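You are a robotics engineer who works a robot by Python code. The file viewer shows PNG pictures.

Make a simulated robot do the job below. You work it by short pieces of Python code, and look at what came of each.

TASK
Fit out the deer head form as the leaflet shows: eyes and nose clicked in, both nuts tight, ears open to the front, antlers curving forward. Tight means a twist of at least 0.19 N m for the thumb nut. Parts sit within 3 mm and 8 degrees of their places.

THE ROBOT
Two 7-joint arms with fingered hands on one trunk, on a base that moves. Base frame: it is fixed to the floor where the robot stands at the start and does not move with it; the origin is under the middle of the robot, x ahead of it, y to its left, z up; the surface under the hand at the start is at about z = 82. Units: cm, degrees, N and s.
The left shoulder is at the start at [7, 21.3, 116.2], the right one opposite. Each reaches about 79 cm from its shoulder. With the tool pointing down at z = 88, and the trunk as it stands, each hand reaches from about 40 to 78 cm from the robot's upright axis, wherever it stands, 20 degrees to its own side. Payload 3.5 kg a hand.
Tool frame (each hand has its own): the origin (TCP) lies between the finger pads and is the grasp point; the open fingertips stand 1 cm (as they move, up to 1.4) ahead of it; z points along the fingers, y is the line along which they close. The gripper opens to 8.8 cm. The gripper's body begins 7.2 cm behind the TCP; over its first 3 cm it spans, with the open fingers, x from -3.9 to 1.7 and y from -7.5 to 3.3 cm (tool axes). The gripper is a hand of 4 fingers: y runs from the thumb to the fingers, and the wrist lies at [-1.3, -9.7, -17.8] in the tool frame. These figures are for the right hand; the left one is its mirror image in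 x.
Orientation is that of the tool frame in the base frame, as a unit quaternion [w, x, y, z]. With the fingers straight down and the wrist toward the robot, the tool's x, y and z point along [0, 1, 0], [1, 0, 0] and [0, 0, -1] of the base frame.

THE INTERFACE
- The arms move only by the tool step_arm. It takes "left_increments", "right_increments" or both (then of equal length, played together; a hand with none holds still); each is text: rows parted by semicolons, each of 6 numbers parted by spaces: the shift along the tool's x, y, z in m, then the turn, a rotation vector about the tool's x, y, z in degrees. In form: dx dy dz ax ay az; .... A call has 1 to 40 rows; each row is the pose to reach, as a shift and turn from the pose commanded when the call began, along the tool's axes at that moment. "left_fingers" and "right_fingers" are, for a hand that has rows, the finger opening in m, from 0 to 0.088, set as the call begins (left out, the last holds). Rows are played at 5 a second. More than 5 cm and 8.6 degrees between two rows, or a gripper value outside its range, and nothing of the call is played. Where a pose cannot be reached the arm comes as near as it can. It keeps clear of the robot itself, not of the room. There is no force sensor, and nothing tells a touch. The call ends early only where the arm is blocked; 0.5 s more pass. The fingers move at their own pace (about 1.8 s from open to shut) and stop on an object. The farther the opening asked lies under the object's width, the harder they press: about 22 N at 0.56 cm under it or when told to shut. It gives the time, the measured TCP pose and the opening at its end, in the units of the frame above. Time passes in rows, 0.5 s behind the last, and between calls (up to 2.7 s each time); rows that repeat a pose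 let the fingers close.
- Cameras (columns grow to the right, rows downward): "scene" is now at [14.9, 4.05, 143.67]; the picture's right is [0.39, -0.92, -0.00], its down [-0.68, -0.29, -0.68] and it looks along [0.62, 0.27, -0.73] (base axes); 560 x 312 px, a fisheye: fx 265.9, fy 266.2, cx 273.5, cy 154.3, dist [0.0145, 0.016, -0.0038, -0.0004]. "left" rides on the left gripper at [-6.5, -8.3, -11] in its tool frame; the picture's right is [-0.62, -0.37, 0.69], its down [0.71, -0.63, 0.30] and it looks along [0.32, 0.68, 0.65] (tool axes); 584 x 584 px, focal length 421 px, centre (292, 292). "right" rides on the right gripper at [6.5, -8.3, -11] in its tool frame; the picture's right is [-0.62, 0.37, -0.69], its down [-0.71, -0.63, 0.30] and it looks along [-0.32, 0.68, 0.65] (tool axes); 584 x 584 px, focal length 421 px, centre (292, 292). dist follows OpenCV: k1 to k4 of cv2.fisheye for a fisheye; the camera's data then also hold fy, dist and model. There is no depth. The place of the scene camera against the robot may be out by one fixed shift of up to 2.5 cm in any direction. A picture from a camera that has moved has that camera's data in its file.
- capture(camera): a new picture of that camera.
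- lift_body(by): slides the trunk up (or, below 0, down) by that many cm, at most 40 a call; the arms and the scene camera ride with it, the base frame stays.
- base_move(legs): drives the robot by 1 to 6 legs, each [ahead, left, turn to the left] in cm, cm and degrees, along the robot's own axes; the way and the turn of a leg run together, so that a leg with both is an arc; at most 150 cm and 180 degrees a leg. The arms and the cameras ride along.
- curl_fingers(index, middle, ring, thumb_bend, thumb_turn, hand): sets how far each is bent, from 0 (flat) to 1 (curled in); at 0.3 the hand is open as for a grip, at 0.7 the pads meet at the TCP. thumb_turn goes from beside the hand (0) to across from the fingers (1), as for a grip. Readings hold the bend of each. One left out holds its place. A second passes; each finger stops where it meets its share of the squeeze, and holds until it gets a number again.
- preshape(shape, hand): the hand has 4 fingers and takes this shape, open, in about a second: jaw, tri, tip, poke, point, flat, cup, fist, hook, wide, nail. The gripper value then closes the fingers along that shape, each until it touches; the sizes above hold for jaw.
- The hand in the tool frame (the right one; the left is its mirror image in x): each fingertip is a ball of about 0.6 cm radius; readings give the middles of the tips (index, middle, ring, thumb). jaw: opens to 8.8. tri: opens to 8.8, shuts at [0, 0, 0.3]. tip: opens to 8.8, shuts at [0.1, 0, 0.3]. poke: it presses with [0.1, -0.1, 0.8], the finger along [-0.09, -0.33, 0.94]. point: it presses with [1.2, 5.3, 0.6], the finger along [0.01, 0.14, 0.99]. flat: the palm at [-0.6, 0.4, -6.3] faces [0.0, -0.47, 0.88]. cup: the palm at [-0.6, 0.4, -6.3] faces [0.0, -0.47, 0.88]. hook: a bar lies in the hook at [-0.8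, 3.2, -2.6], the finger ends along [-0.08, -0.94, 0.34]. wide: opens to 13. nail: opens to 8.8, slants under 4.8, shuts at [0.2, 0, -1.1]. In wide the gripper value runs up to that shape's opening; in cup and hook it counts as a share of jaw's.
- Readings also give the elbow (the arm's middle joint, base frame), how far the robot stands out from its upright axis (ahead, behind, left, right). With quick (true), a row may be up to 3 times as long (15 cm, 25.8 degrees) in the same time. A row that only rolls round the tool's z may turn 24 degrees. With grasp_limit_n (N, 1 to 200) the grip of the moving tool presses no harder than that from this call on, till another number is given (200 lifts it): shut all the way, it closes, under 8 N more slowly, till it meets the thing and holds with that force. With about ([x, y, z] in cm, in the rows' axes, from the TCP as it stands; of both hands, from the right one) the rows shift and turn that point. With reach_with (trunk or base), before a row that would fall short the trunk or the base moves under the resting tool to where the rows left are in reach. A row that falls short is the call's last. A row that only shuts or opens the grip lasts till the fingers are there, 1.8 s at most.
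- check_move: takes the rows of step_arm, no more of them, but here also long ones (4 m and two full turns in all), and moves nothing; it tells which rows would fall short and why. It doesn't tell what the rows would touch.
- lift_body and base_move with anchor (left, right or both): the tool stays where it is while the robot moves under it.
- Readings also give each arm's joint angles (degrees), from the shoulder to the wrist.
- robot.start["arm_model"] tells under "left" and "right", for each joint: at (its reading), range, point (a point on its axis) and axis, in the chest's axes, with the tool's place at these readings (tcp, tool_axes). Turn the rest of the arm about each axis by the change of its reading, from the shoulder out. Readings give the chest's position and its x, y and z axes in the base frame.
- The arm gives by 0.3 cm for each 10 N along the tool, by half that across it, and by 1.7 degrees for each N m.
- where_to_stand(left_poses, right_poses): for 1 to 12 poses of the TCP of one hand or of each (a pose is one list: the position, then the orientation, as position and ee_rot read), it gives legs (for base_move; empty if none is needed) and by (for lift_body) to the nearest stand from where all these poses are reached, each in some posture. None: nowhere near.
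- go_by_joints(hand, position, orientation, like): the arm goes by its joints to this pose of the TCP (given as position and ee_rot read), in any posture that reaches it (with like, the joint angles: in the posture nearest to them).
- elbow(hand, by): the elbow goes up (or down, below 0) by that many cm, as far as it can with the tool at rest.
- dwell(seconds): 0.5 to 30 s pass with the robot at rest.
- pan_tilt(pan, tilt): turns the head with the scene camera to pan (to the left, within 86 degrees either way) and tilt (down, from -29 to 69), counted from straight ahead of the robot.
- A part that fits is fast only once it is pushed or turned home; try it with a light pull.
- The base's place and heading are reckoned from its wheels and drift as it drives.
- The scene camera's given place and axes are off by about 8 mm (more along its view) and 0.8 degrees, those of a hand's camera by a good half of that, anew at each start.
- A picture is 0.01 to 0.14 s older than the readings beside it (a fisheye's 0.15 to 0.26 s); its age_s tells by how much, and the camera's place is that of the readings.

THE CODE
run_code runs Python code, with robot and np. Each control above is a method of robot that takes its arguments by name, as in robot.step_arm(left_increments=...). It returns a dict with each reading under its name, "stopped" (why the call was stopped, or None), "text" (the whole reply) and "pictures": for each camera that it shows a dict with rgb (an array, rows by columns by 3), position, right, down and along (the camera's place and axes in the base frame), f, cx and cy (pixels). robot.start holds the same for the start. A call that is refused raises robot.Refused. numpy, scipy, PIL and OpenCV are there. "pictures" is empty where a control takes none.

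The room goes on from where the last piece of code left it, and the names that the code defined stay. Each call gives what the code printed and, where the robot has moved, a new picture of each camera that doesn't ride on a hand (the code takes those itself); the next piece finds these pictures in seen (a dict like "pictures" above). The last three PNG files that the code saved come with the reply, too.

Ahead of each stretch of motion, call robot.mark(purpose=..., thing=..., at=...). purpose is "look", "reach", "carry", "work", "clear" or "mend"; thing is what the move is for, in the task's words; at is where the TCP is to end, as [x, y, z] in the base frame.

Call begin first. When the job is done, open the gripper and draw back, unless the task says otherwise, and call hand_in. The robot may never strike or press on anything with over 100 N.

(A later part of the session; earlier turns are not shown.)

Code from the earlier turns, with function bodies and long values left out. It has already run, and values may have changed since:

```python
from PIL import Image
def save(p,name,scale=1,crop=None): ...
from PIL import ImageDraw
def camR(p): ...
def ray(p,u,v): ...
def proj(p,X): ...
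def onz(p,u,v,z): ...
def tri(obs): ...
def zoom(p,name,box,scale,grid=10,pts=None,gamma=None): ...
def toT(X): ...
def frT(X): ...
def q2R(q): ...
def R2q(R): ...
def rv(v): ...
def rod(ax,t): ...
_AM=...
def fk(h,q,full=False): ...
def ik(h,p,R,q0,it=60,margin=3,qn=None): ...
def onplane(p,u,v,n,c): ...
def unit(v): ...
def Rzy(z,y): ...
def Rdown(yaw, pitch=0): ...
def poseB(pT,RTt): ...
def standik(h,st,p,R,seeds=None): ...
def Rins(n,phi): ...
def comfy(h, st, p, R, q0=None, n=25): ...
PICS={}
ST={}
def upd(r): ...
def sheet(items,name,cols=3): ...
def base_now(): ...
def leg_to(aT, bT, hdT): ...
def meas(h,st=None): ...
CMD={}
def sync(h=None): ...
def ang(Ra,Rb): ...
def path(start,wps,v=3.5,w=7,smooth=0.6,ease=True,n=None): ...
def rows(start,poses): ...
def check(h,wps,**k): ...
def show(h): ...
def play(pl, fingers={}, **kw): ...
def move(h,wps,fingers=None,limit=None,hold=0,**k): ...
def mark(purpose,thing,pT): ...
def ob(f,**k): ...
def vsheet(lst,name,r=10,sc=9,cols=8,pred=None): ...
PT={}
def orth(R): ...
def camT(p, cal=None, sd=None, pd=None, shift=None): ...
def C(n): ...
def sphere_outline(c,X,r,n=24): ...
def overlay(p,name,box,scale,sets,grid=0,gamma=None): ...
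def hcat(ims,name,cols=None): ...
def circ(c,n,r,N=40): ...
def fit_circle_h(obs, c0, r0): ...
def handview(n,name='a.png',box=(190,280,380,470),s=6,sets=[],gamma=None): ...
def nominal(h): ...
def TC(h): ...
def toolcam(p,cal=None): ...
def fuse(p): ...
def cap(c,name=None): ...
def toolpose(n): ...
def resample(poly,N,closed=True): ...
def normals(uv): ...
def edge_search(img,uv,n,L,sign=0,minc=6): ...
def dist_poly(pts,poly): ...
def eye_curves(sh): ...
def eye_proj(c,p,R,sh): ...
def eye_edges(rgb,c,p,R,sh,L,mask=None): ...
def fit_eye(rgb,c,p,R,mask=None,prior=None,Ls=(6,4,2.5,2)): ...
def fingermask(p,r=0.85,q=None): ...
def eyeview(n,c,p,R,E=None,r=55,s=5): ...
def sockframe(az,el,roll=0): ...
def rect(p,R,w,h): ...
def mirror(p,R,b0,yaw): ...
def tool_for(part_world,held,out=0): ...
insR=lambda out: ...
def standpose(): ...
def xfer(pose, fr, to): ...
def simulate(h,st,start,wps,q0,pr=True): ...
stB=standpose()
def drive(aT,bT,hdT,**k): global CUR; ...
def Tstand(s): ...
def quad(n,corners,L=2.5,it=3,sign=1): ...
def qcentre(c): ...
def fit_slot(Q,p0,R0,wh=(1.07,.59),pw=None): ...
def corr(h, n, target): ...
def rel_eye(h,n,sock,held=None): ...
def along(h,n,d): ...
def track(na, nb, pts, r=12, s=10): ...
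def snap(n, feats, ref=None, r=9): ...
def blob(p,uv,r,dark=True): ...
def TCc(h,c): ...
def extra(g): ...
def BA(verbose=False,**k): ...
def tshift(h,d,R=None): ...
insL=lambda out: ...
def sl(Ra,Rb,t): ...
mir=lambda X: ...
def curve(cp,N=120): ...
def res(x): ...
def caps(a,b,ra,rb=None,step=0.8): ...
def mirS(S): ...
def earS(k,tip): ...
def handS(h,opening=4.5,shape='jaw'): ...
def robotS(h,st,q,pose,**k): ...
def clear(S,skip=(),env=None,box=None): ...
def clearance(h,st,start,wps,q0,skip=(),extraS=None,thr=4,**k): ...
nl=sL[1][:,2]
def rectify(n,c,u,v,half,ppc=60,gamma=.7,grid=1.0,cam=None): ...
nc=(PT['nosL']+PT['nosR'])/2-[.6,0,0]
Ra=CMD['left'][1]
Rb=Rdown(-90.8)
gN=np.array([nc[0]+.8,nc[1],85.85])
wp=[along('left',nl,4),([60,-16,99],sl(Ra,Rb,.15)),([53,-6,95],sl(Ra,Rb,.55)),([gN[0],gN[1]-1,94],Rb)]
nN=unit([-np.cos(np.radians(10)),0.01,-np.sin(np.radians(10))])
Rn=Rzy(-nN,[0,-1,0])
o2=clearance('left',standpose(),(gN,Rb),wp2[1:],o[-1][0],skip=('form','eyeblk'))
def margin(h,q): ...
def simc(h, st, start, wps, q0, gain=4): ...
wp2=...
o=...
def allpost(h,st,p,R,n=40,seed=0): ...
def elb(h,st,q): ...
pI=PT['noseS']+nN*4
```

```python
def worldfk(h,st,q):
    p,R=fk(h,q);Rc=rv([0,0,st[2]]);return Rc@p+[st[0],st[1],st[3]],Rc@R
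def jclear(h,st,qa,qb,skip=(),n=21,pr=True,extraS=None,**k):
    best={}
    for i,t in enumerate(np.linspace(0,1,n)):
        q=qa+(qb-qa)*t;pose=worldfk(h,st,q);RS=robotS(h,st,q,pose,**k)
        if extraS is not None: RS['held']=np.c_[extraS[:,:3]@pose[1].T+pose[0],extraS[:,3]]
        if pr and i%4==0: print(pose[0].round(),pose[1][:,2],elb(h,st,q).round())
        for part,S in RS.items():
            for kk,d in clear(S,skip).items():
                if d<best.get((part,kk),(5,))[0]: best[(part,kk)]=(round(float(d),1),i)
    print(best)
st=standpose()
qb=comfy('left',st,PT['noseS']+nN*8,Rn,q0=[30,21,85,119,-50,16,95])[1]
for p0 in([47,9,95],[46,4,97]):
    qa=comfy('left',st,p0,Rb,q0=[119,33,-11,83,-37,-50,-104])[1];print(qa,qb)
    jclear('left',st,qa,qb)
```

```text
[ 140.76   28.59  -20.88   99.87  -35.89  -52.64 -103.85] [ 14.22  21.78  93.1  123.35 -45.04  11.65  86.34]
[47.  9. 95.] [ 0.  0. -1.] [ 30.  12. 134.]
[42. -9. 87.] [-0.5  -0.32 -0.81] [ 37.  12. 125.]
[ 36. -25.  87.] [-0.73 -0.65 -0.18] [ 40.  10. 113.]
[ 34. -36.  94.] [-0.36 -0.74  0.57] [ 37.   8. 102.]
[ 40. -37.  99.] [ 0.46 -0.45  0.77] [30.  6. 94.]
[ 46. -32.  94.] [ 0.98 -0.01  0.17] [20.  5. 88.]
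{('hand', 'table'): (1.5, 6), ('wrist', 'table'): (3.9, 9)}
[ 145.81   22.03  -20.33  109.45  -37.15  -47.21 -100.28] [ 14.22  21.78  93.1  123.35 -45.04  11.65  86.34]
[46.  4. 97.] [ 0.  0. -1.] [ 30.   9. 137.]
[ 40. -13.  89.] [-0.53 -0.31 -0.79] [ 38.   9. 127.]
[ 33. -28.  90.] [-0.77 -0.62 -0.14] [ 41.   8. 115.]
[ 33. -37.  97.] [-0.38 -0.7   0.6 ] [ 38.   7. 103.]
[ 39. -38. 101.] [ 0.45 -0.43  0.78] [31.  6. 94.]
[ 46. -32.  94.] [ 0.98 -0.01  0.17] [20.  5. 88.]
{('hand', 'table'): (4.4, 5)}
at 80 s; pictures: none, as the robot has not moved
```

```python
Rnose_h=np.eye(3)@rv([0,0,-0.8])                      # nose frame on the holder: x up-of-nose, z out of its face
def noseframe(n): n=unit(n);x=unit(np.array([0,0,1.])-n*n[2]);return np.array([x,np.cross(n,x),n]).T
for yaw,lean in[(-67,20),(-67,10),(-60,20)]:
    Rg=Rdown(yaw-.8)@rv([0,-lean,0]);g=np.array([nc[0]+.2,nc[1],85.85]);back=np.array([nc[0],nc[1],84.55])
    held=(Rg.T@(back-g),Rg.T@Rnose_h);insN=lambda out:tool_for((PT['noseS'],noseframe(nN)),held,out)
    print(yaw,lean,'z',Rg[:,2],'ins z',insN(0)[1][:,2])
    b=comfy('left',st,g,Rg,q0=[119,33,-11,83,-37,-50,-80]);b2=comfy('left',st,*insN(1),q0=[30,21,85,119,-50,16,70]);print(b,b2)
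    for pose,q in(((g,Rg),b[1]),(insN(0),b2[1])):
        print({(pt,k):round(float(d),1) for pt,S in robotS('left',st,q,pose).items() for k,d in clear(S,('form','eyeblk')).items() if d<4.5})
    Ri=insN(0)[1];wpA=[along('left',nl,4),([60,-16,99],sl(Ra,Rg,.15)),([52,-6,95],sl(Ra,Rg,.55)),(g+[-1,-1,8],Rg),(g,Rg)]
    wpB=[(g+[0,0,5],Rg),([50,-8,92],sl(Rg,Ri,.35)),([47,-24,94],sl(Rg,Ri,.85)),insN(6),insN(0)]
    o=simc('left',st,(g,Rg),wpB,b[1]);print([(q.round(),round(e,1)) for q,e in o[::4]+o[-1:]])
    check('left',wpA+wpB)
```

```text
-67 20 z [-0.32 -0.13 -0.94] ins z [ 0.98 -0.14 -0.15]
(np.float64(54.69494622232647), array([115.06,  46.53,  14.23,  78.36,   0.32, -60.31, -97.24]), array([26.75, 42.23,  6.36])) (np.float64(21.93302094020926), array([ 30.8 ,  25.86,  94.34, 122.07, -37.47,  20.32, 134.22]), array([ 21.21,  31.57, -23.72]))
{('hand', 'earR'): 4.1, ('hand', 'table'): 2.2, ('wrist', 'antL'): 3.4}
{('hand', 'table'): 3.6}
[(array([118.,  47.,  13.,  80.,   1., -61., -97.]), np.float64(0.0)), (array([ 135.,   51.,   12.,  110.,    0.,  -32., -100.]), np.float64(0.0)), (array([ 128.,   50.,   19.,  133.,  -12.,   10., -118.]), np.float64(0.0)), (array([ 104.,   17.,    8.,  141.,  -83.,   36., -171.]), np.float64(0.4)), (array([ 105.,   -5.,   18.,  130.,  -83.,   51., -171.]), np.float64(7.0)), (array([ 102.,   -5.,   20.,  118.,  -83.,   51., -171.]), np.float64(4.7))]
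35 rows: left hand would fall short: row 29, 30, 31, 32, 33, 34, 35 (row 29: joint 5, 7 at its end (1 is at the shoulder); short by 2.4 cm and 7.0 degrees; another posture of the arm reaches the last pose; with reach_with the robot looks for a place from which the rows are in reach)
left fingertips at the last pose, as now bent (base frame): [[59.4, -11.0, 95.9], [56.3, -10.5, 96.9], [55.6, -9.8, 98.2], [58.9, -9.6, 95.4]]
-67 10 z [-0.16 -0.07 -0.98] ins z [ 1.   -0.08  0.01]
(np.float64(47.14646147123409), array([ 122.85,   48.57,    8.54,   88.34,   -0.77,  -48.02, -102.99]), array([24.93, 43.14,  8.44])) (np.float64(27.084923119567847), array([ 23.82,  22.47,  96.73, 116.92, -40.59,   8.44, 123.62]), array([ 18.55,  29.92, -25.76]))
{('hand', 'table'): 2.6}
{('hand', 'table'): 1.3}
[(array([ 126.,   49.,    8.,   90.,    0.,  -49., -103.]), np.float64(0.0)), (array([ 141.,   52.,    7.,  117.,   -2.,  -20., -107.]), np.float64(0.0)), (array([ 123.,   51.,   18.,  138.,  -20.,   21., -132.]), np.float64(0.0)), (array([ 105.,   16.,    7.,  139.,  -83.,   36., -171.]), np.float64(3.5)), (array([ 109.,  -11.,   18.,  129.,  -83.,   59., -171.]), np.float64(10.0)), (array([ 104.,   -9.,   19.,  117.,  -83.,   56., -171.]), np.float64(7.7))]
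35 rows: left hand would fall short: row 27, 28, 29, 30, 31, 32, 33, 34, 35 (row 27: joint 4, 5, 7 at its end (1 is at the shoulder); short by 0.8 cm and 2.0 degrees; another posture of the arm reaches the last pose; with reach_with the robot looks for a place from which the rows are in reach)
left fingertips at the last pose, as now bent (base frame): [[59.4, -11.1, 95.7], [56.2, -10.8, 96.3], [55.3, -10.3, 97.4], [58.9, -9.7, 95.2]]
-60 20 z [-0.3  -0.17 -0.94] ins z [ 0.98 -0.18 -0.13]
(np.float64(52.898554162768946), array([117.1 ,  49.73,  14.26,  81.74,   0.96, -55.27, -93.22]), array([25.45, 43.36,  6.52])) (np.float64(24.105909975839623), array([ 26.5 ,  25.82,  98.07, 119.89, -35.28,  12.42, 138.73]), array([ 19.56,  31.57, -24.65]))
{('hand', 'earR'): 4.0, ('hand', 'table'): 2.2, ('hand', 'earblk'): 4.4}
{('hand', 'table'): 2.7}
[(array([120.,  50.,  13.,  83.,   2., -56., -93.]), np.float64(0.0)), (array([136.,  55.,  12., 112.,   1., -27., -97.]), np.float64(0.0)), (array([ 124.,   54.,   20.,  134.,  -16.,   13., -118.]), np.float64(0.0)), (array([  99.,   23.,   11.,  139.,  -83.,   32., -171.]), np.float64(0.8)), (array([  97.,    4.,   20.,  126.,  -83.,   36., -171.]), np.float64(7.5)), (array([  95.,    2.,   24.,  115.,  -83.,   39., -171.]), np.float64(5.1))]
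35 rows: left hand would fall short: row 28, 29, 30, 31, 32, 33, 34, 35 (row 28: joint 5, 7 at its end (1 is at the shoulder); short by 0.6 cm and 2.0 degrees; another posture of the arm reaches the last pose; with reach_with the robot looks for a place from which the rows are in reach)
left fingertips at the last pose, as now bent (base frame): [[59.4, -11.0, 96.0], [56.2, -10.3, 96.8], [55.5, -9.5, 97.9], [58.9, -9.6, 95.3]]
at 80 s; pictures: scene
```

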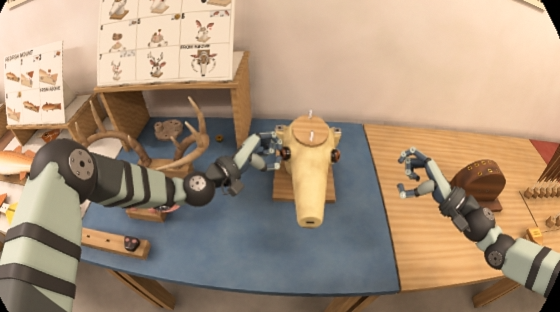

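```python
for yaw,lean in[(-60,20),(-50,20)]:
    Rg=Rdown(yaw-.8)@rv([0,-lean,0]);g=np.array([nc[0]+.2,nc[1],85.85]);held=(Rg.T@(back-g),Rg.T@Rnose_h);insN=lambda out:tool_for((PT['noseS'],noseframe(nN)),held,out);Ri=insN(0)[1]
    wpB=[(g+[0,0,5],Rg),([51,-8,92],sl(Rg,Ri,.35)),([47,-24,94],sl(Rg,Ri,.85)),insN(6),insN(0)]
    for s_ in[(8.9,-26,5.6,108),(8.9,-26,5.6,100),(0,-22,5.6,116),(0,-22,5.6,108),(-3,-16,0,116),(-3,-16,0,108),(2,-12,-10,108),(3,-8,-15,106)]:
        b=comfy('left',s_,g,Rg,q0=[119,43,10,83,0,-50,-90])
        if not b: print(s_,'-');continue
        o=simc('left',s_,(g,Rg),wpB,b[1]);print(yaw,s_,round(b[0]),'margin',round(min(margin('left',q) for q,e in o)),round(max(e for q,e in o),1),o[-1][0].round(),elb('left',s_,o[-1][0]).round())
```

```text
-60 (8.9, -26, 5.6, 108) 37 margin 1 6.2 [ 110.    1.   27.  126.  -83.   48. -171.] [ 42.  -2. 116.]
-60 (8.9, -26, 5.6, 100) 25 margin 1 5.7 [ 122.    2.   32.  132.  -83.   57. -171.] [ 40.  -2. 113.]
-60 (0, -22, 5.6, 116) 53 margin 0 2.1 [  85.   -4.   32.   89.  -77.   43. -168.] [ 34.  -1. 111.]
-60 (0, -22, 5.6, 108) 50 margin 1 1.3 [ 101.   -3.   33.  101.  -74.   50. -163.] [ 34.  -0. 111.]
-60 (-3, -16, 0, 116) 60 margin 1 0.2 [  85.   -8.   32.   79.  -69.   49. -157.] [ 32.  -0. 111.]
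-60 (-3, -16, 0, 108) 53 margin 1 0.0 [ 100.   -4.   37.   92.  -61.   53. -153.] [ 33.   1. 111.]
-60 (2, -12, -10, 108) 32 margin 1 2.9 [124. -22.  35. 109.  26.  87. -53.] [ 33.  -9. 121.]
-60 (3, -8, -15, 106) 16 margin 4 0.0 [123. -14.  39. 109.  12.  86. -75.] [ 37.  -4. 120.]
-50 (8.9, -26, 5.6, 108) 33 margin 1 6.9 [  99.    9.   32.  122.  -83.   35. -171.] [ 42.   2. 110.]
-50 (8.9, -26, 5.6, 100) 23 margin 1 5.8 [ 113.    9.   36.  130.  -83.   47. -171.] [ 41.   1. 109.]
-50 (0, -22, 5.6, 116) 63 margin 1 2.1 [  75.    1.   41.   84.  -78.   31. -168.] [ 33.   1. 106.]
-50 (0, -22, 5.6, 108) 51 margin 1 2.0 [  89.    2.   41.   97.  -77.   40. -168.] [ 34.   2. 106.]
-50 (-3, -16, 0, 116) 64 margin 1 0.7 [  74.   -4.   42.   72.  -73.   36. -161.] [ 31.   1. 106.]
-50 (-3, -16, 0, 108) 49 margin 1 0.7 [  90.   -2.   42.   86.  -71.   46. -159.] [ 33.   2. 106.]
-50 (2, -12, -10, 108) 38 margin 1 4.9 [  94.   -0.   38.   99.  -83.   56. -171.] [ 41.   1. 108.]
-50 (3, -8, -15, 106) 21 margin 1 0.0 [123. -20.  31. 107.  -2.  94. -72.] [ 35.  -6. 119.]
at 80 s; pictures: none, as the robot has not moved
```

```python
for yaw,lean in[(-67,20),(-90,0)]:
    Rg=Rdown(yaw-.8)@rv([0,-lean,0]);g=np.array([nc[0]+.2,nc[1],85.85]);held=(Rg.T@(back-g),Rg.T@Rnose_h);insN=lambda out:tool_for((PT['noseS'],noseframe(nN)),held,out)
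    for s_ in[(-6,-26,5,116),(-12,-26,5,116),(-8,-26,-10,116),(-8,-18,-10,116),(-8,-26,0,106),(-5,-18,-15,108),(-10,-30,-15,112),(-12,-20,-10,110),(-3,-10,-20,110),(-6,-5,-25,112)]:
        s=''
        for out in(0,5):
            b=comfy('left',s_,*insN(out),q0=[100,-8,20,85,-50,55,-150]);s+=f' | {b[0]:.0f} {b[1].round()}' if b else ' | -'
        b=comfy('left',s_,g,Rg,q0=[119,43,10,83,0,-50,-90])
        print(yaw,s_,s,'pick',round(b[0]) if b else '-')
```

```text
-67 (-6, -26, 5, 116)  | 18 [  91.    1.   29.   84.  -64.   40. -154.] | 5 [  91.   -1.   24.   94.  -78.   45. -167.] pick -
-67 (-12, -26, 5, 116)  | 25 [  86.    2.   37.   68.  -52.   28. -144.] | 20 [  89.    1.   30.   80.  -62.   37. -152.] pick -
-67 (-8, -26, -10, 116)  | 8 [  93.   18.   24.   94.  -75.   41. -164.] | - pick -
-67 (-8, -18, -10, 116)  | 18 [  95.    1.   21.   85.  -66.   55. -149.] | 2 [  91.    1.   22.   92.  -82.   57. -169.] pick 44
-67 (-8, -26, 0, 106)  | 26 [ 109.   10.   32.   98.  -54.   42. -146.] | 13 [ 110.    8.   27.  108.  -68.   49. -159.] pick -
-67 (-5, -18, -15, 108)  | 10 [ 109.    8.   20.  107.  -74.   61. -160.] | - pick 39
-67 (-10, -30, -15, 112)  | 8 [ 102.   32.   21.  104.  -73.   35. -164.] | - pick -
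-67 (-12, -20, -10, 110)  | 30 [ 104.    9.   27.   88.  -54.   47. -141.] | 16 [ 104.    6.   22.   97.  -68.   54. -153.] pick -
-67 (-3, -10, -20, 110)  | 16 [ 113.   -7.   16.  102.  -57.   78. -134.] | 8 [ 120.  -15.   20.  112.  -28.   89. -105.] pick 28
-67 (-6, -5, -25, 112)  | 23 [ 105.    0.   24.   91.  -43.   72. -131.] | 15 [ 109.   -8.   20.   99.  -41.   83. -123.] pick 34
-90 (-6, -26, 5, 116)  | 5 [  96.  -18.    6.   80.  -71.   64. -166.] | - pick 14
-90 (-12, -26, 5, 116)  | 11 [  91.  -12.   16.   65.  -55.   49. -156.] | 6 [  94.  -17.    7.   76.  -68.   62. -164.] pick -
-90 (-8, -26, -10, 116)  | - | - pick 40
-90 (-8, -18, -10, 116)  | 9 [  99.  -14.    6.   83.  -59.   74. -157.] | - pick 54
-90 (-8, -26, 0, 106)  | 12 [ 116.  -11.   11.   96.  -63.   63. -158.] | - pick 28
-90 (-5, -18, -15, 108)  | 5 [ 118.  -18.    1.  106.  -63.   84. -151.] | 13 [121. -10.  30. 117.  23.  93. -94.] pick 32
-90 (-10, -30, -15, 112)  | - | - pick 18
-90 (-12, -20, -10, 110)  | 16 [ 108.   -7.   10.   87.  -51.   65. -150.] | 8 [ 110.  -15.    3.   95.  -67.   77. -158.] pick 38
-90 (-3, -10, -20, 110)  | 13 [ 114.  -10.   25.  102.  -17.   85. -132.] | 13 [ 112.  -10.   32.  109.   -4.   93. -126.] pick 30
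-90 (-6, -5, -25, 112)  | 17 [ 106.   -6.   26.   90.  -16.   79. -136.] | 15 [ 106.   -8.   32.   97.   -4.   87. -128.] pick 31
at 80 s; pictures: none, as the robot has not moved
```

```python
S11=cap('scene','S11')
def drawS(n,S,box,sc,name=None,cam=None):
    from PIL import ImageFilter,ImageChops
    c=cam or C(n);im=zoom(PICS[n],None,box,sc,0,gamma=.75);m=Image.new('L',im.size);d=ImageDraw.Draw(m)
    for s in S:
        if (s[:3]-c['position'])@c['along']<s[3]+1: continue
        o=(sphere_outline(c,s[:3],s[3],20)-[box[0],box[1]]+.5)*sc;d.polygon([tuple(x) for x in o],fill=255)
    e=ImageChops.subtract(m,m.filter(ImageFilter.MinFilter(3)));im.paste((255,0,0),mask=e)
    if name: im.save(name)
    return im
def robot_at(n,h,**k):
    s=PICS[n]['st'];c=np.array(s['chest position']);ax=np.array(s['chest axes']);st_=(*toT(c)[:2],np.degrees(np.arctan2(ax[0][1],ax[0][0]))-21.5,c[2])
    return np.vstack(list(robotS(h,st_,s[h+'_joint angles'],meas(h,s),opening=s[h+'_opening']).values()))
drawS('S11',np.vstack([robot_at('S11','left'),robot_at('S11','right')]),(60,110,560,312),3.2,'a.png')
hcat([drawS('S9',robot_at('S9','right'),(390,70,560,190),5),drawS('S10',robot_at('S10','right'),(350,130,520,250),5)],'b.png')
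ims=[rectify(n,(PT['skHF']+PT['skHB'])/2,[0,-1,0],[1,0,0],7,35) for n in('R2','R3','L0')]+[rectify(n,(PT['pedL']+PT['pedR'])/2,[0,-1,0],[1,0,0],7,35) for n in('R2','R3','L0')]
hcat(ims,'c.png',3)
```

```text
at 80 s; pictures: a.png, b.png, c.png
```

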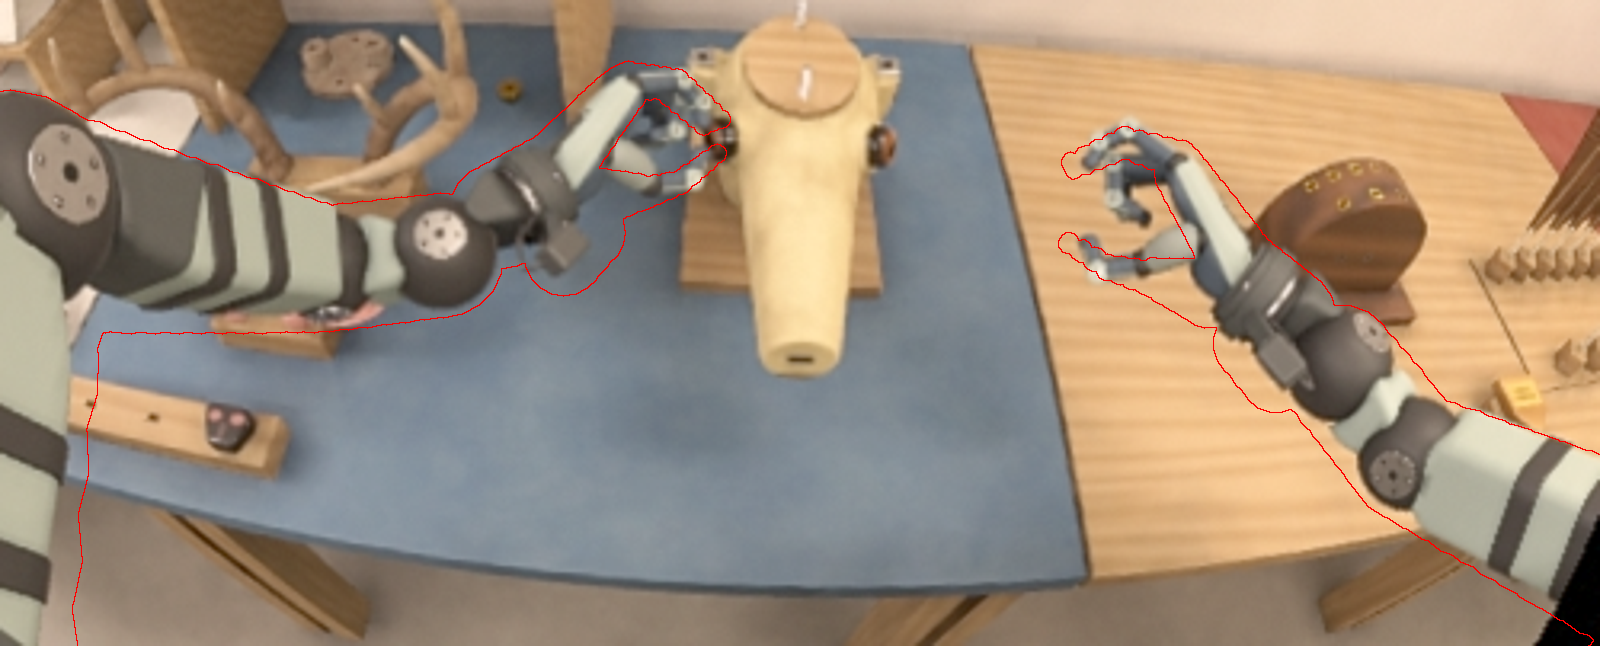

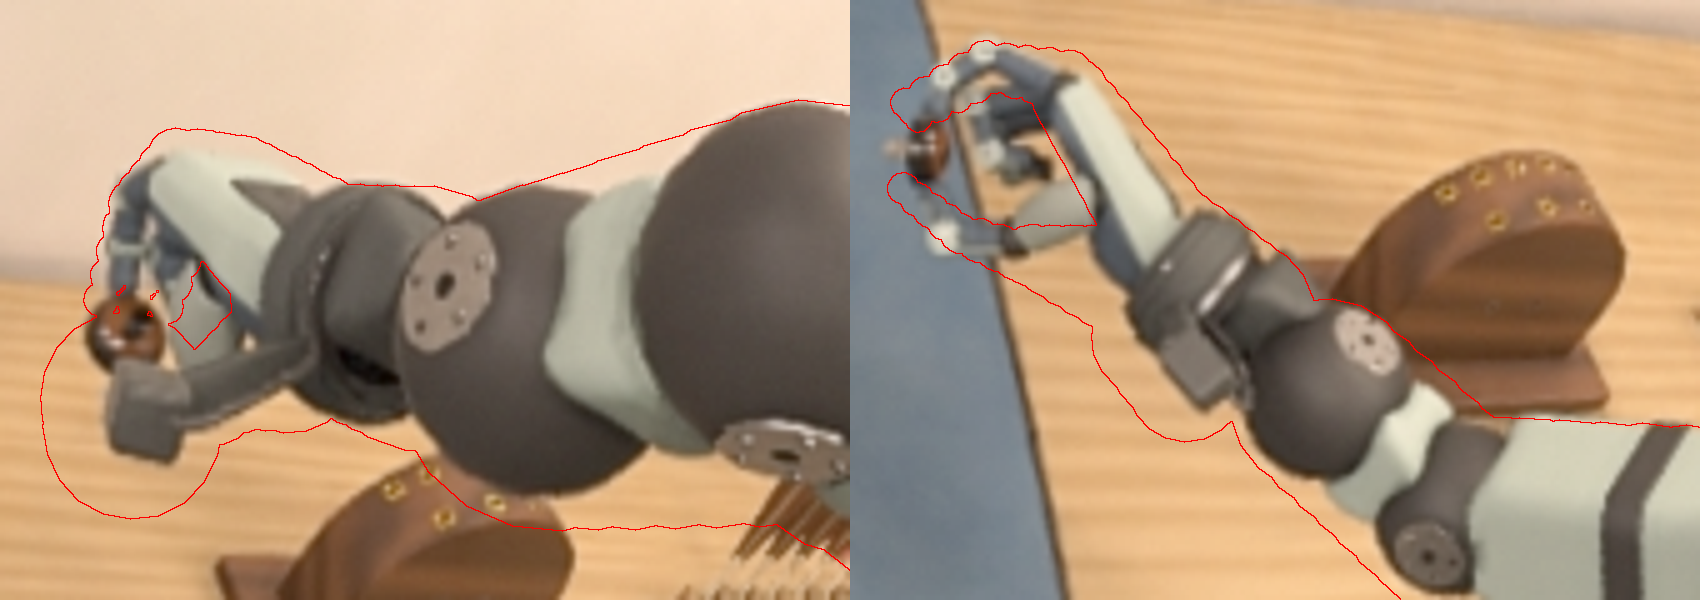

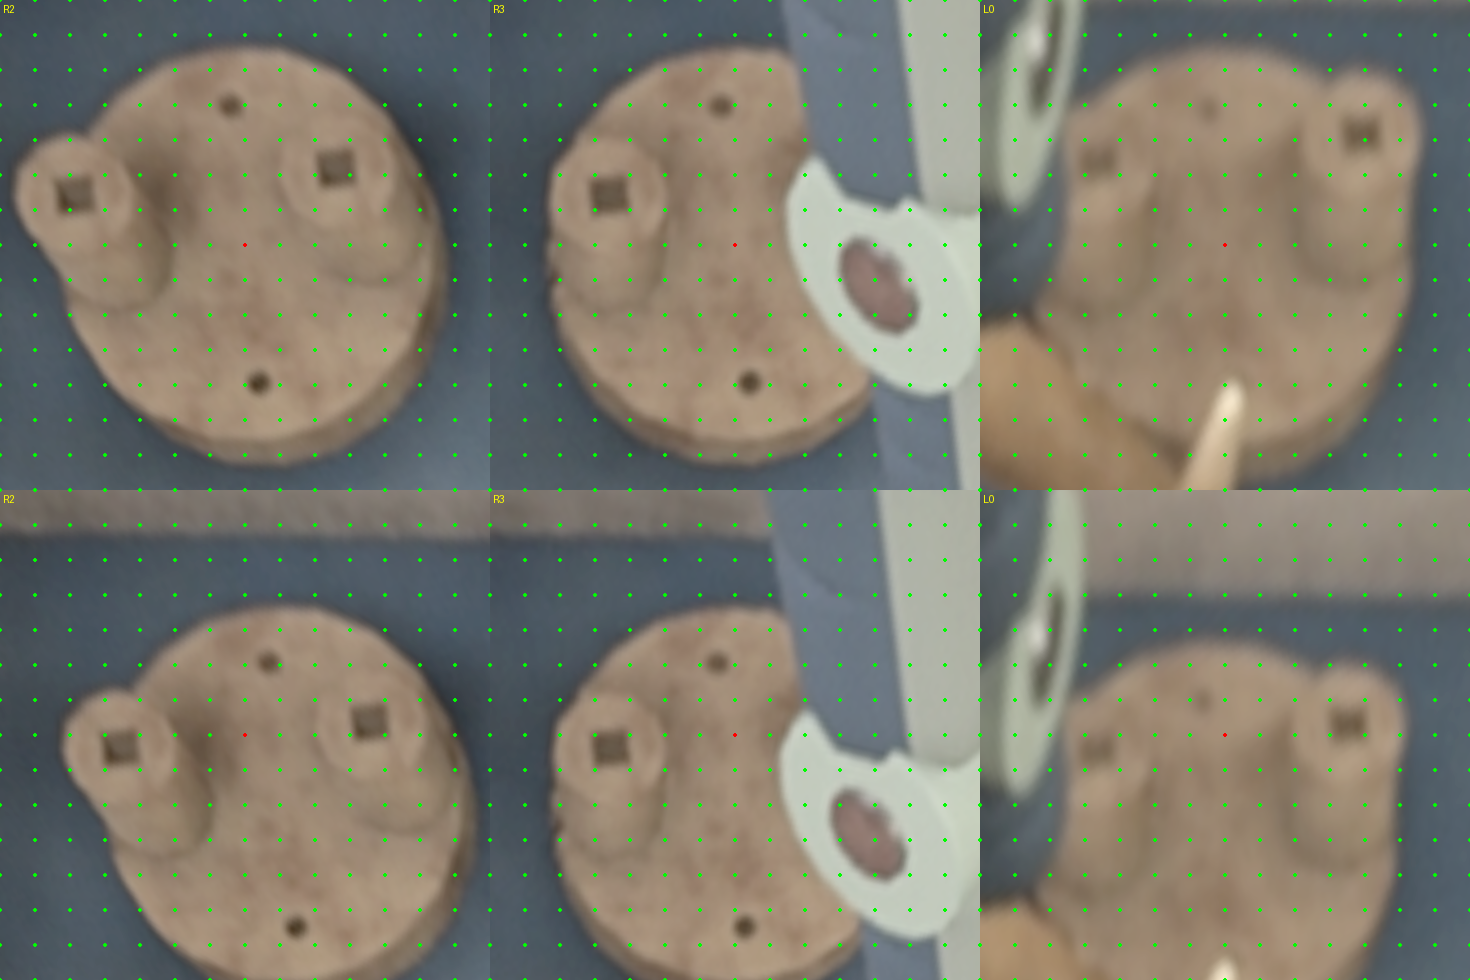

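```python
def handS(h,opening=4.5,shape='jaw'):
    o=opening/2+.6;S=[]
    for x in(.6,-.8,-2.3):
        S+=[caps([x,o,.3],[x,o*.5+2.8,-3.3],.65,.8) if x>-2 else caps([x,0,-4],[x,4,-3.3],.8,.8),caps([x,o*.5+2.8,-3.3],[x*1.1,2.8,-6.8],.8,.9)]
        S+=[caps([x*.75-.35,2.0,-6.8],[x*.6-.6,-3.5,-11],1.4,2.0)]
    S+=[caps([0,-o,.3],[0,-o*.4-3,-2.2],.7,.85),caps([0,-o*.4-3,-2.2],[0,-4.4,-5],.85,1.0),caps([0,-4.4,-5.5],[-.5,-5.0,-9],1.2,1.9),caps([-1.2,-4.8,-11.3],[-1.26,-6.8,-14],3.2,3.2)]
    S+=[caps([6.6,-8.6,-11.3],[6.8,-9,-11.7],1.6),caps([6,-9,-12],[0,-7,-13.6],1.0)]
    S=np.vstack(S)
    if h=='left': S[:,0]*=-1
    return S
def robotS(h,st,q,pose,**k):
    Rc=rv([0,0,st[2]]);pts=fk(h,q,True)[2]@Rc.T+[st[0],st[1],st[3]];H=handS(h,**k);H[:,:3]=H[:,:3]@pose[1].T+pose[0]
    return {'hand':H,'wrist':caps(pts[5],pts[4],3.4,3.4,1.2),'fore':caps(pts[4],pts[3],3.5,4.9,1.5),'upper':caps(pts[3],pts[1],5,5.5,3)}
for (n1,u1),(n2,u2) in[(('R5',(122,548)),('R6',(140,533.5))),(('R5',(147,556)),('R6',(176,539))),(('R5',(55,551)),('R6',(66,540)))]:
    X,e=tri([(C(n1),*u1),(C(n2),*u2)]);sB=Tstand(3)((np.array([stB[0],stB[1],0]),rv([0,0,stB[2]])));print(sB[1].T@(X-sB[0]),e)
for z in(15,25,35):print(z,[ (sB[1].T@(onz(C('R6'),*u,z)-sB[0])).round() for u in[(140,533.5),(176,539),(66,540),(230,575),(10,578)]])
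def best_static(h,st,p,R,seed,skip=(),**k):
    # best clearance over the elbow's self-motion
    Rc=rv([0,0,st[2]]);pc,Rr=Rc.T@(np.array(p,float)-[st[0],st[1],st[3]]),Rc.T@R;q0,e=ik(h,pc,Rr,seed,margin=2)
    if e>.03: return None
    out=[]
    for sgn in(1,-1):
        q=q0.copy();Np=None
        for i in range(7):
            cl={(pt,kk):d for pt,S in robotS(h,st,q,(np.array(p,float),R),**k).items() for kk,d in clear(S,skip).items()};kk=min(cl,key=cl.get)
            out.append((round(float(cl[kk]),1),kk,round(margin(h,q)),q.round()))
            pp,RR,pts,axs=fk(h,q,True);N=np.linalg.svd(np.r_[np.cross(axs,pp-pts).T,15*axs.T])[2][-1];N=N*sgn*np.sign(N[2]) if Np is None else N*np.sign(N@Np);Np=N
            q,e=ik(h,pc,Rr,q+N*18,margin=2)
            if e>.03: break
    return min(o[0] for o in out),max(out,key=lambda o:(min(o[2],15),o[0]))
seed=[110,20,0,50,0,-50,0]
gp=lambda k:np.r_[PT[k][:2],84.7]
for nm_,h,p,R,sts in[('skullL pedR','left',gp('pedR'),Rdown(6,10),[(20,-8,-25,112),(20,-4,-35,110),(20,-8,-35,110)]),('skullL pedL','left',gp('pedL'),Rdown(25,10),[(20,-14,-35,110),(22,-18,-35,110)]),
   ('skullR pedR','right',gp('pedR'),Rdown(6,10),[(20,24,25,112),(20,20,35,110)]),
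   ('nutL-60','left',np.r_[PT['nut1'][:2],82.5],Rdown(-60),[(20,-4,-35,110),(20,2,-35,110)]),('nutL-40','left',np.r_[PT['nut1'][:2],82.5],Rdown(-40),[(20,-4,-35,110),(20,4,-35,110)]),('nutR-50','right',np.r_[PT['nut1'][:2],82.5],Rdown(-50),[(20,24,25,112),(20,28,35,110)])]:
    for s_ in sts: print(nm_,s_,best_static(h,s_,p,R,seed,skip=('table',)))
```

```text
[-12.64 -31.73 -31.15] [0.37 0.37]
[  7.12 -25.21  24.45] [0.09 0.09]
[-16.19 -27.05 -92.46] [0.94 0.94]
15 [array([  9., -25.,  15.]), array([  2., -27.,  15.]), array([ 21., -18.,  15.]), array([-14., -27.,  15.]), array([ 26., -11.,  15.])]
25 [array([ 14., -23.,  25.]), array([  7., -25.,  25.]), array([ 25., -18.,  25.]), array([ -7., -25.,  25.]), array([ 29., -11.,  25.])]
35 [array([ 19., -22.,  35.]), array([ 13., -23.,  35.]), array([ 28., -17.,  35.]), array([  1., -23.,  35.]), array([ 31., -11.,  35.])]
skullL pedR (20, -8, -25, 112) (-0.6, (0.2, ('wrist', 'shelf'), 52, array([117.,  29., -10.,  73.,   2.,   7.,  -2.])))
skullL pedR (20, -4, -35, 110) (-1.1, (-0.2, ('wrist', 'shelf'), 42, array([128.,  36., -19.,  84.,   5.,  11.,  -2.])))
skullL pedR (20, -8, -35, 110) (-2.4, (-0.1, ('wrist', 'shelf'), 40, array([130.,  40., -22.,  82.,   1.,   9.,  -7.])))
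skullL pedL (20, -14, -35, 110) (-3.5, (0.2, ('wrist', 'shelf'), 44, array([126.,  42., -36.,  75.,  -1.,   5.,  11.])))
skullL pedL (22, -18, -35, 110) (-3.1, (0.1, ('wrist', 'shelf'), 31, array([139.,  53., -35.,  76.,   5.,   6.,  -5.])))
skullR pedR (20, 24, 25, 112) (-0.6, (0.1, ('wrist', 'shelf'), 45, array([115.,  22.,  -6.,  72.,  -0.,   6.,  -5.])))
skullR pedR (20, 20, 35, 110) (-1.6, (-0.3, ('wrist', 'shelf'), 46, array([124.,  29., -13.,  83.,   2.,  10.,  -4.])))
nutL-60 (20, -4, -35, 110) (-4.2, (-1.4, ('fore', 'shelf'), 53, array([117.,  38.,  -1.,  69., -19., -24., -52.])))
nutL-60 (20, 2, -35, 110) (-3.9, (-1.4, ('fore', 'shelf'), 57, array([113.,  36.,  13.,  66.,  -6., -24., -56.])))
nutL-40 (20, -4, -35, 110) (-3.5, (-0.5, ('fore', 'shelf'), 48, array([122.,  35.,  -2.,  79.,  -7.,  -9., -38.])))
nutL-40 (20, 4, -35, 110) (-2.8, (-0.5, ('fore', 'shelf'), 49, array([117.,  26.,   4.,  73.,  -3.,  -9., -30.])))
nutR-50 (20, 24, 25, 112) (-3.3, (0.5, ('fore', 'shelf'), 38, array([110.,  15., -28.,  71.,   8., -17.,  51.])))
nutR-50 (20, 28, 35, 110) (-3.1, (-0.2, ('fore', 'shelf'), 52, array([118.,  30., -39.,  78.,   4., -11.,  45.])))
at 80 s; pictures: none, as the robot has not moved
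```

```python
Rg=Rdown(-67-.8)@rv([0,-17,0]);g=np.array([nc[0]+.2,nc[1],85.95]);held=(Rg.T@(back-g),Rg.T@Rnose_h);insN=lambda out:tool_for((PT['noseS'],noseframe(nN)),held,out);Ri=insN(0)[1]
wpB=[(g+[0,0,5],Rg),([50,-8,92],sl(Rg,Ri,.35)),([47,-24,94],sl(Rg,Ri,.85)),insN(6),insN(0)]
for s_ in[(-6,-5,-25,116),(-6,-5,-25,108),(-9,-8,-22,116),(-10,-10,-20,110),(-10,-6,-25,110),(-10,-12,-15,106),(-12,-12,-15,112)]:
    b=comfy('left',s_,g,Rg,q0=[119,43,10,83,0,-50,-90])
    if not b: print(s_,'-');continue
    o=simc('left',s_,(g,Rg),wpB,b[1]);print(s_,round(b[0]),'margin',round(min(margin('left',q) for q,e in o)),round(max(e for q,e in o),1),o[-1][0].round(),elb('left',s_,o[-1][0]).round())
st=standpose()
w1=[along('left',nl,3.5),([60,-16,99],sl(Ra,Rg,.15)),([53,-5,96],sl(Ra,Rg,.45))]
o=clearance('left',st,CMD['left'],w1,ST['left_joint angles'],skip=('form','eyeblk'),opening=6)
for s_ in[(-10,-10,-20,116.1),(-10,-6,-25,116.1)]:
    m=xfer(w1[-1],st,s_);print(m[0])
    check('left',w1+[xfer(x,s_,st) for x in[(g+[-2,-1,9],Rg),(g,Rg)]+wpB])
```

```text
(-6, -5, -25, 116) 42 margin 5 0.0 [  96.   -3.   20.   82.  -56.   74. -141.] [ 35.  -3. 116.]
(-6, -5, -25, 108) 22 margin 12 0.0 [ 116.   -4.   24.   97.  -18.   76. -105.] [ 33.  -3. 119.]
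(-9, -8, -22, 116) 54 margin 4 0.0 [  92.    2.   24.   78.  -58.   64. -146.] [ 33.  -2. 115.]
(-10, -10, -20, 110) 45 margin 15 0.0 [ 103.    5.   26.   87.  -51.   62. -142.] [ 32.  -1. 114.]
(-10, -6, -25, 110) 37 margin 20 0.0 [ 107.    2.   23.   87.  -40.   68. -127.] [ 31.  -2. 116.]
(-10, -12, -15, 106) 46 margin 23 0.0 [ 110.    4.   30.   91.  -43.   59. -135.] [ 30.  -0. 114.]
(-12, -12, -15, 112) 50 margin 20 0.0 [  97.    4.   31.   78.  -50.   53. -142.] [ 29.  -0. 113.]
clearance {('wrist', 'antR'): (2.7, 0), ('fore', 'antR'): (2.6, 0), ('hand', 'antR'): (1.7, 7)} of 10 ik err 0.0
[38.72 -9.96 96.27]
36 rows: every row is in reach
left fingertips at the last pose, as now bent (base frame): [[75.7, 8.8, 95.6], [72.7, 7.9, 96.5], [71.7, 8.2, 97.7], [74.7, 9.9, 95.1]]
[ 38.54 -10.2   96.27]
36 rows: every row is in reach
left fingertips at the last pose, as now bent (base frame): [[76.1, 11.3, 95.6], [73.2, 10.1, 96.5], [72.2, 10.3, 97.7], [74.9, 12.3, 95.1]]
at 80 s; pictures: scene
```

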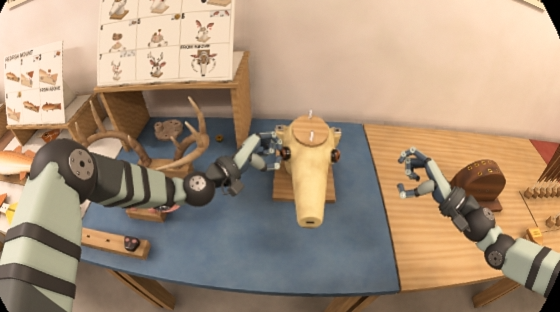

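```python
w1=[along('left',nl,2.2),([61,-19.5,101.5],Ra)]
o=clearance('left',st,CMD['left'],w1,ST['left_joint angles'],skip=('form',),opening=4)
mark('clear','eye',w1[-1][0])
move('left',w1,fingers=4,limit=22,v=2.5);L14=cap('left','L14')
mark('reach','nose',g)
drive(-10,-10,-18)
upd(robot.lift_body(by=-7));sync();print(standpose(),CMD['left'][0],CMD['right'][0])
upd(robot.pan_tilt(pan=12,tilt=38))
L15=cap('left','L15');R27=cap('right','R27');S12=cap('scene','S12')
zoom(L15,'a.png',(0,0,584,584),2,20);zoom(S12,'b.png',(0,0,560,312),3,20);zoom(R27,'c.png',(0,0,584,584),1.5,20)
```

```text
clearance {('wrist', 'antR'): (2.8, 0), ('fore', 'antR'): (2.7, 0)} of 5 ik err 0.0
left at [ 60.93 -19.28 101.33] err [-0.07  0.22 -0.17] rot err [ 0.02 -0.13 -0.1 ] open 4.03 q [110.0, 22.1, 12.6, 106.2, -70.3, 20.8, -38.9]
leg [-20.842251168123035, 14.040129301772797, -23.577522121676118]
stand [-10.2   -9.9  -17.46 116.25]
(np.float64(-10.401155548265026), np.float64(-9.842853410510374), np.float64(-17.46296178656602), np.float64(109.1)) [ 40.   -23.97  94.56] [ 28.38 -51.1   96.04]
at 87 s; pictures: scene, a.png, b.png, c.png
```

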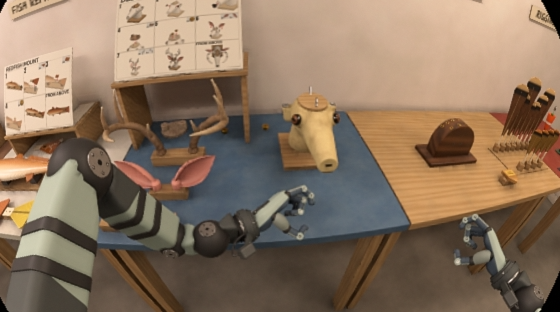

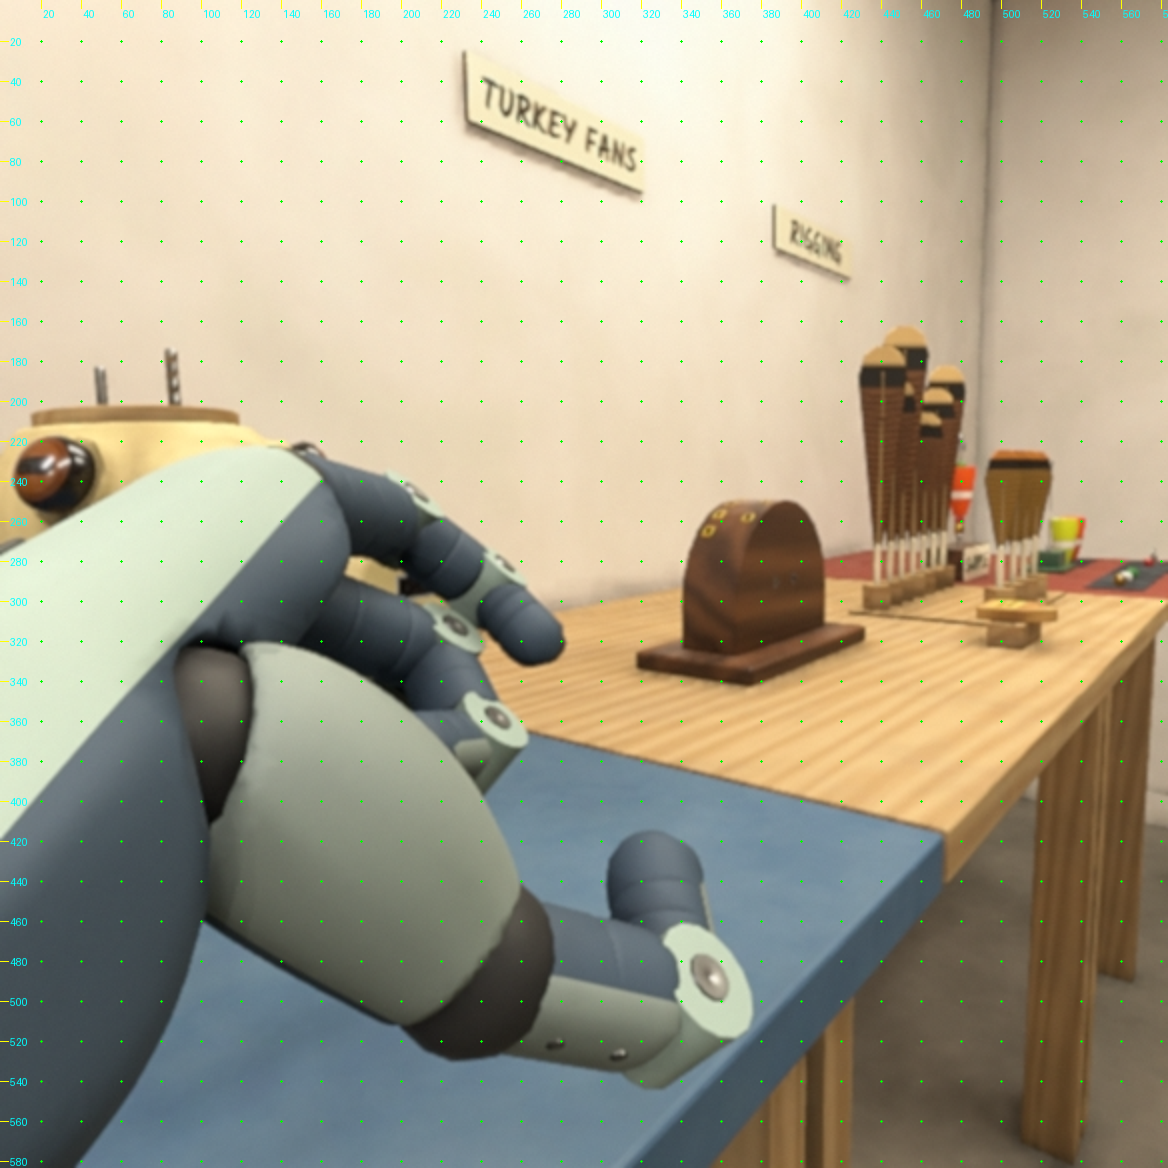

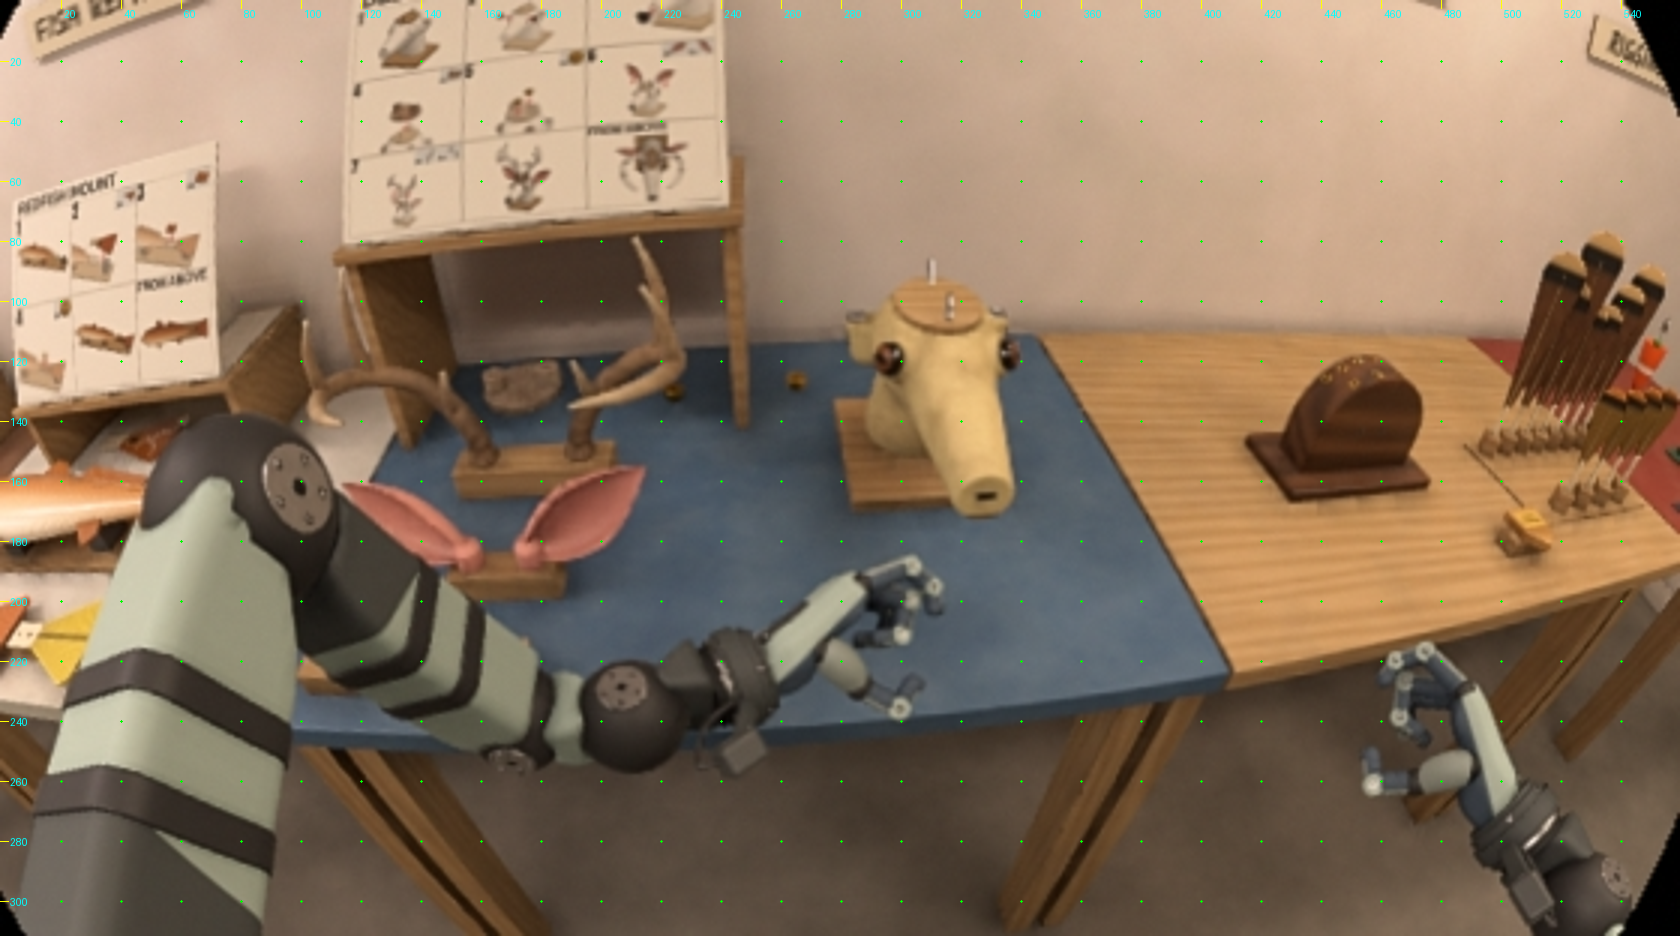

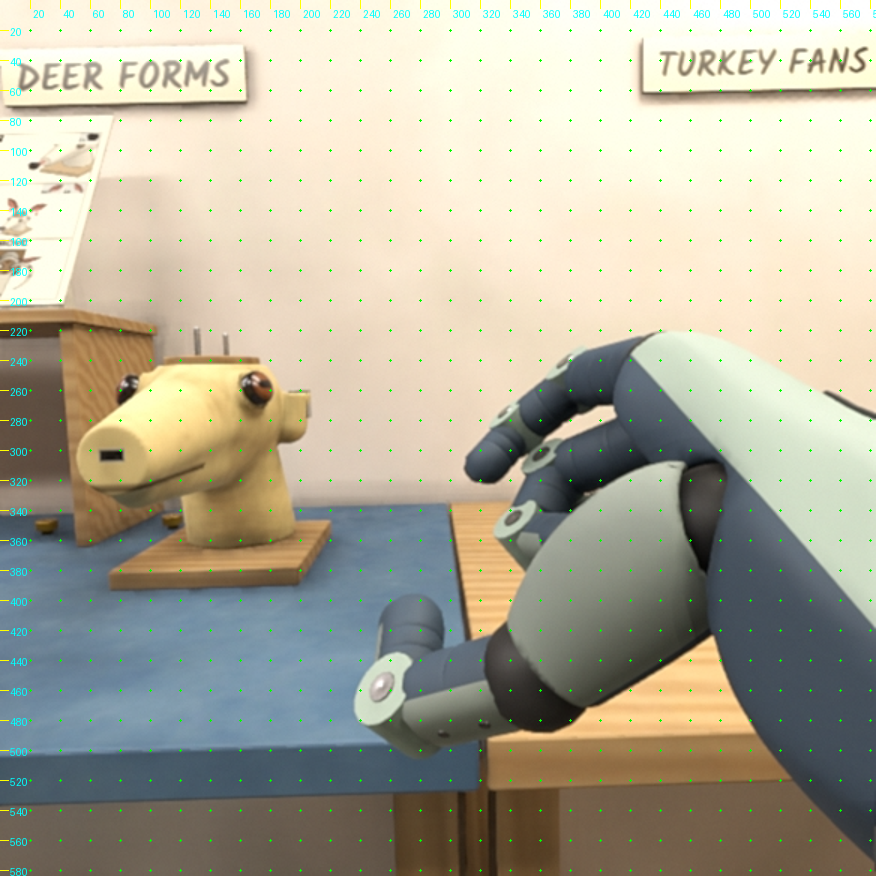

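```python
hcat([zoom(R27,None,(40,270,110,340),8,5),zoom(R27,None,(100,205,170,275),8,5),zoom(S12,None,(308,145,348,185),14,5),zoom(R27,None,(10,330,230,400),2.5,10),zoom(L15,None,(0,165,130,260),4.3,10),zoom(S12,None,(270,80,350,140),7,10)],'a.png',3)
```

```text
at 87 s; pictures: a.png
```

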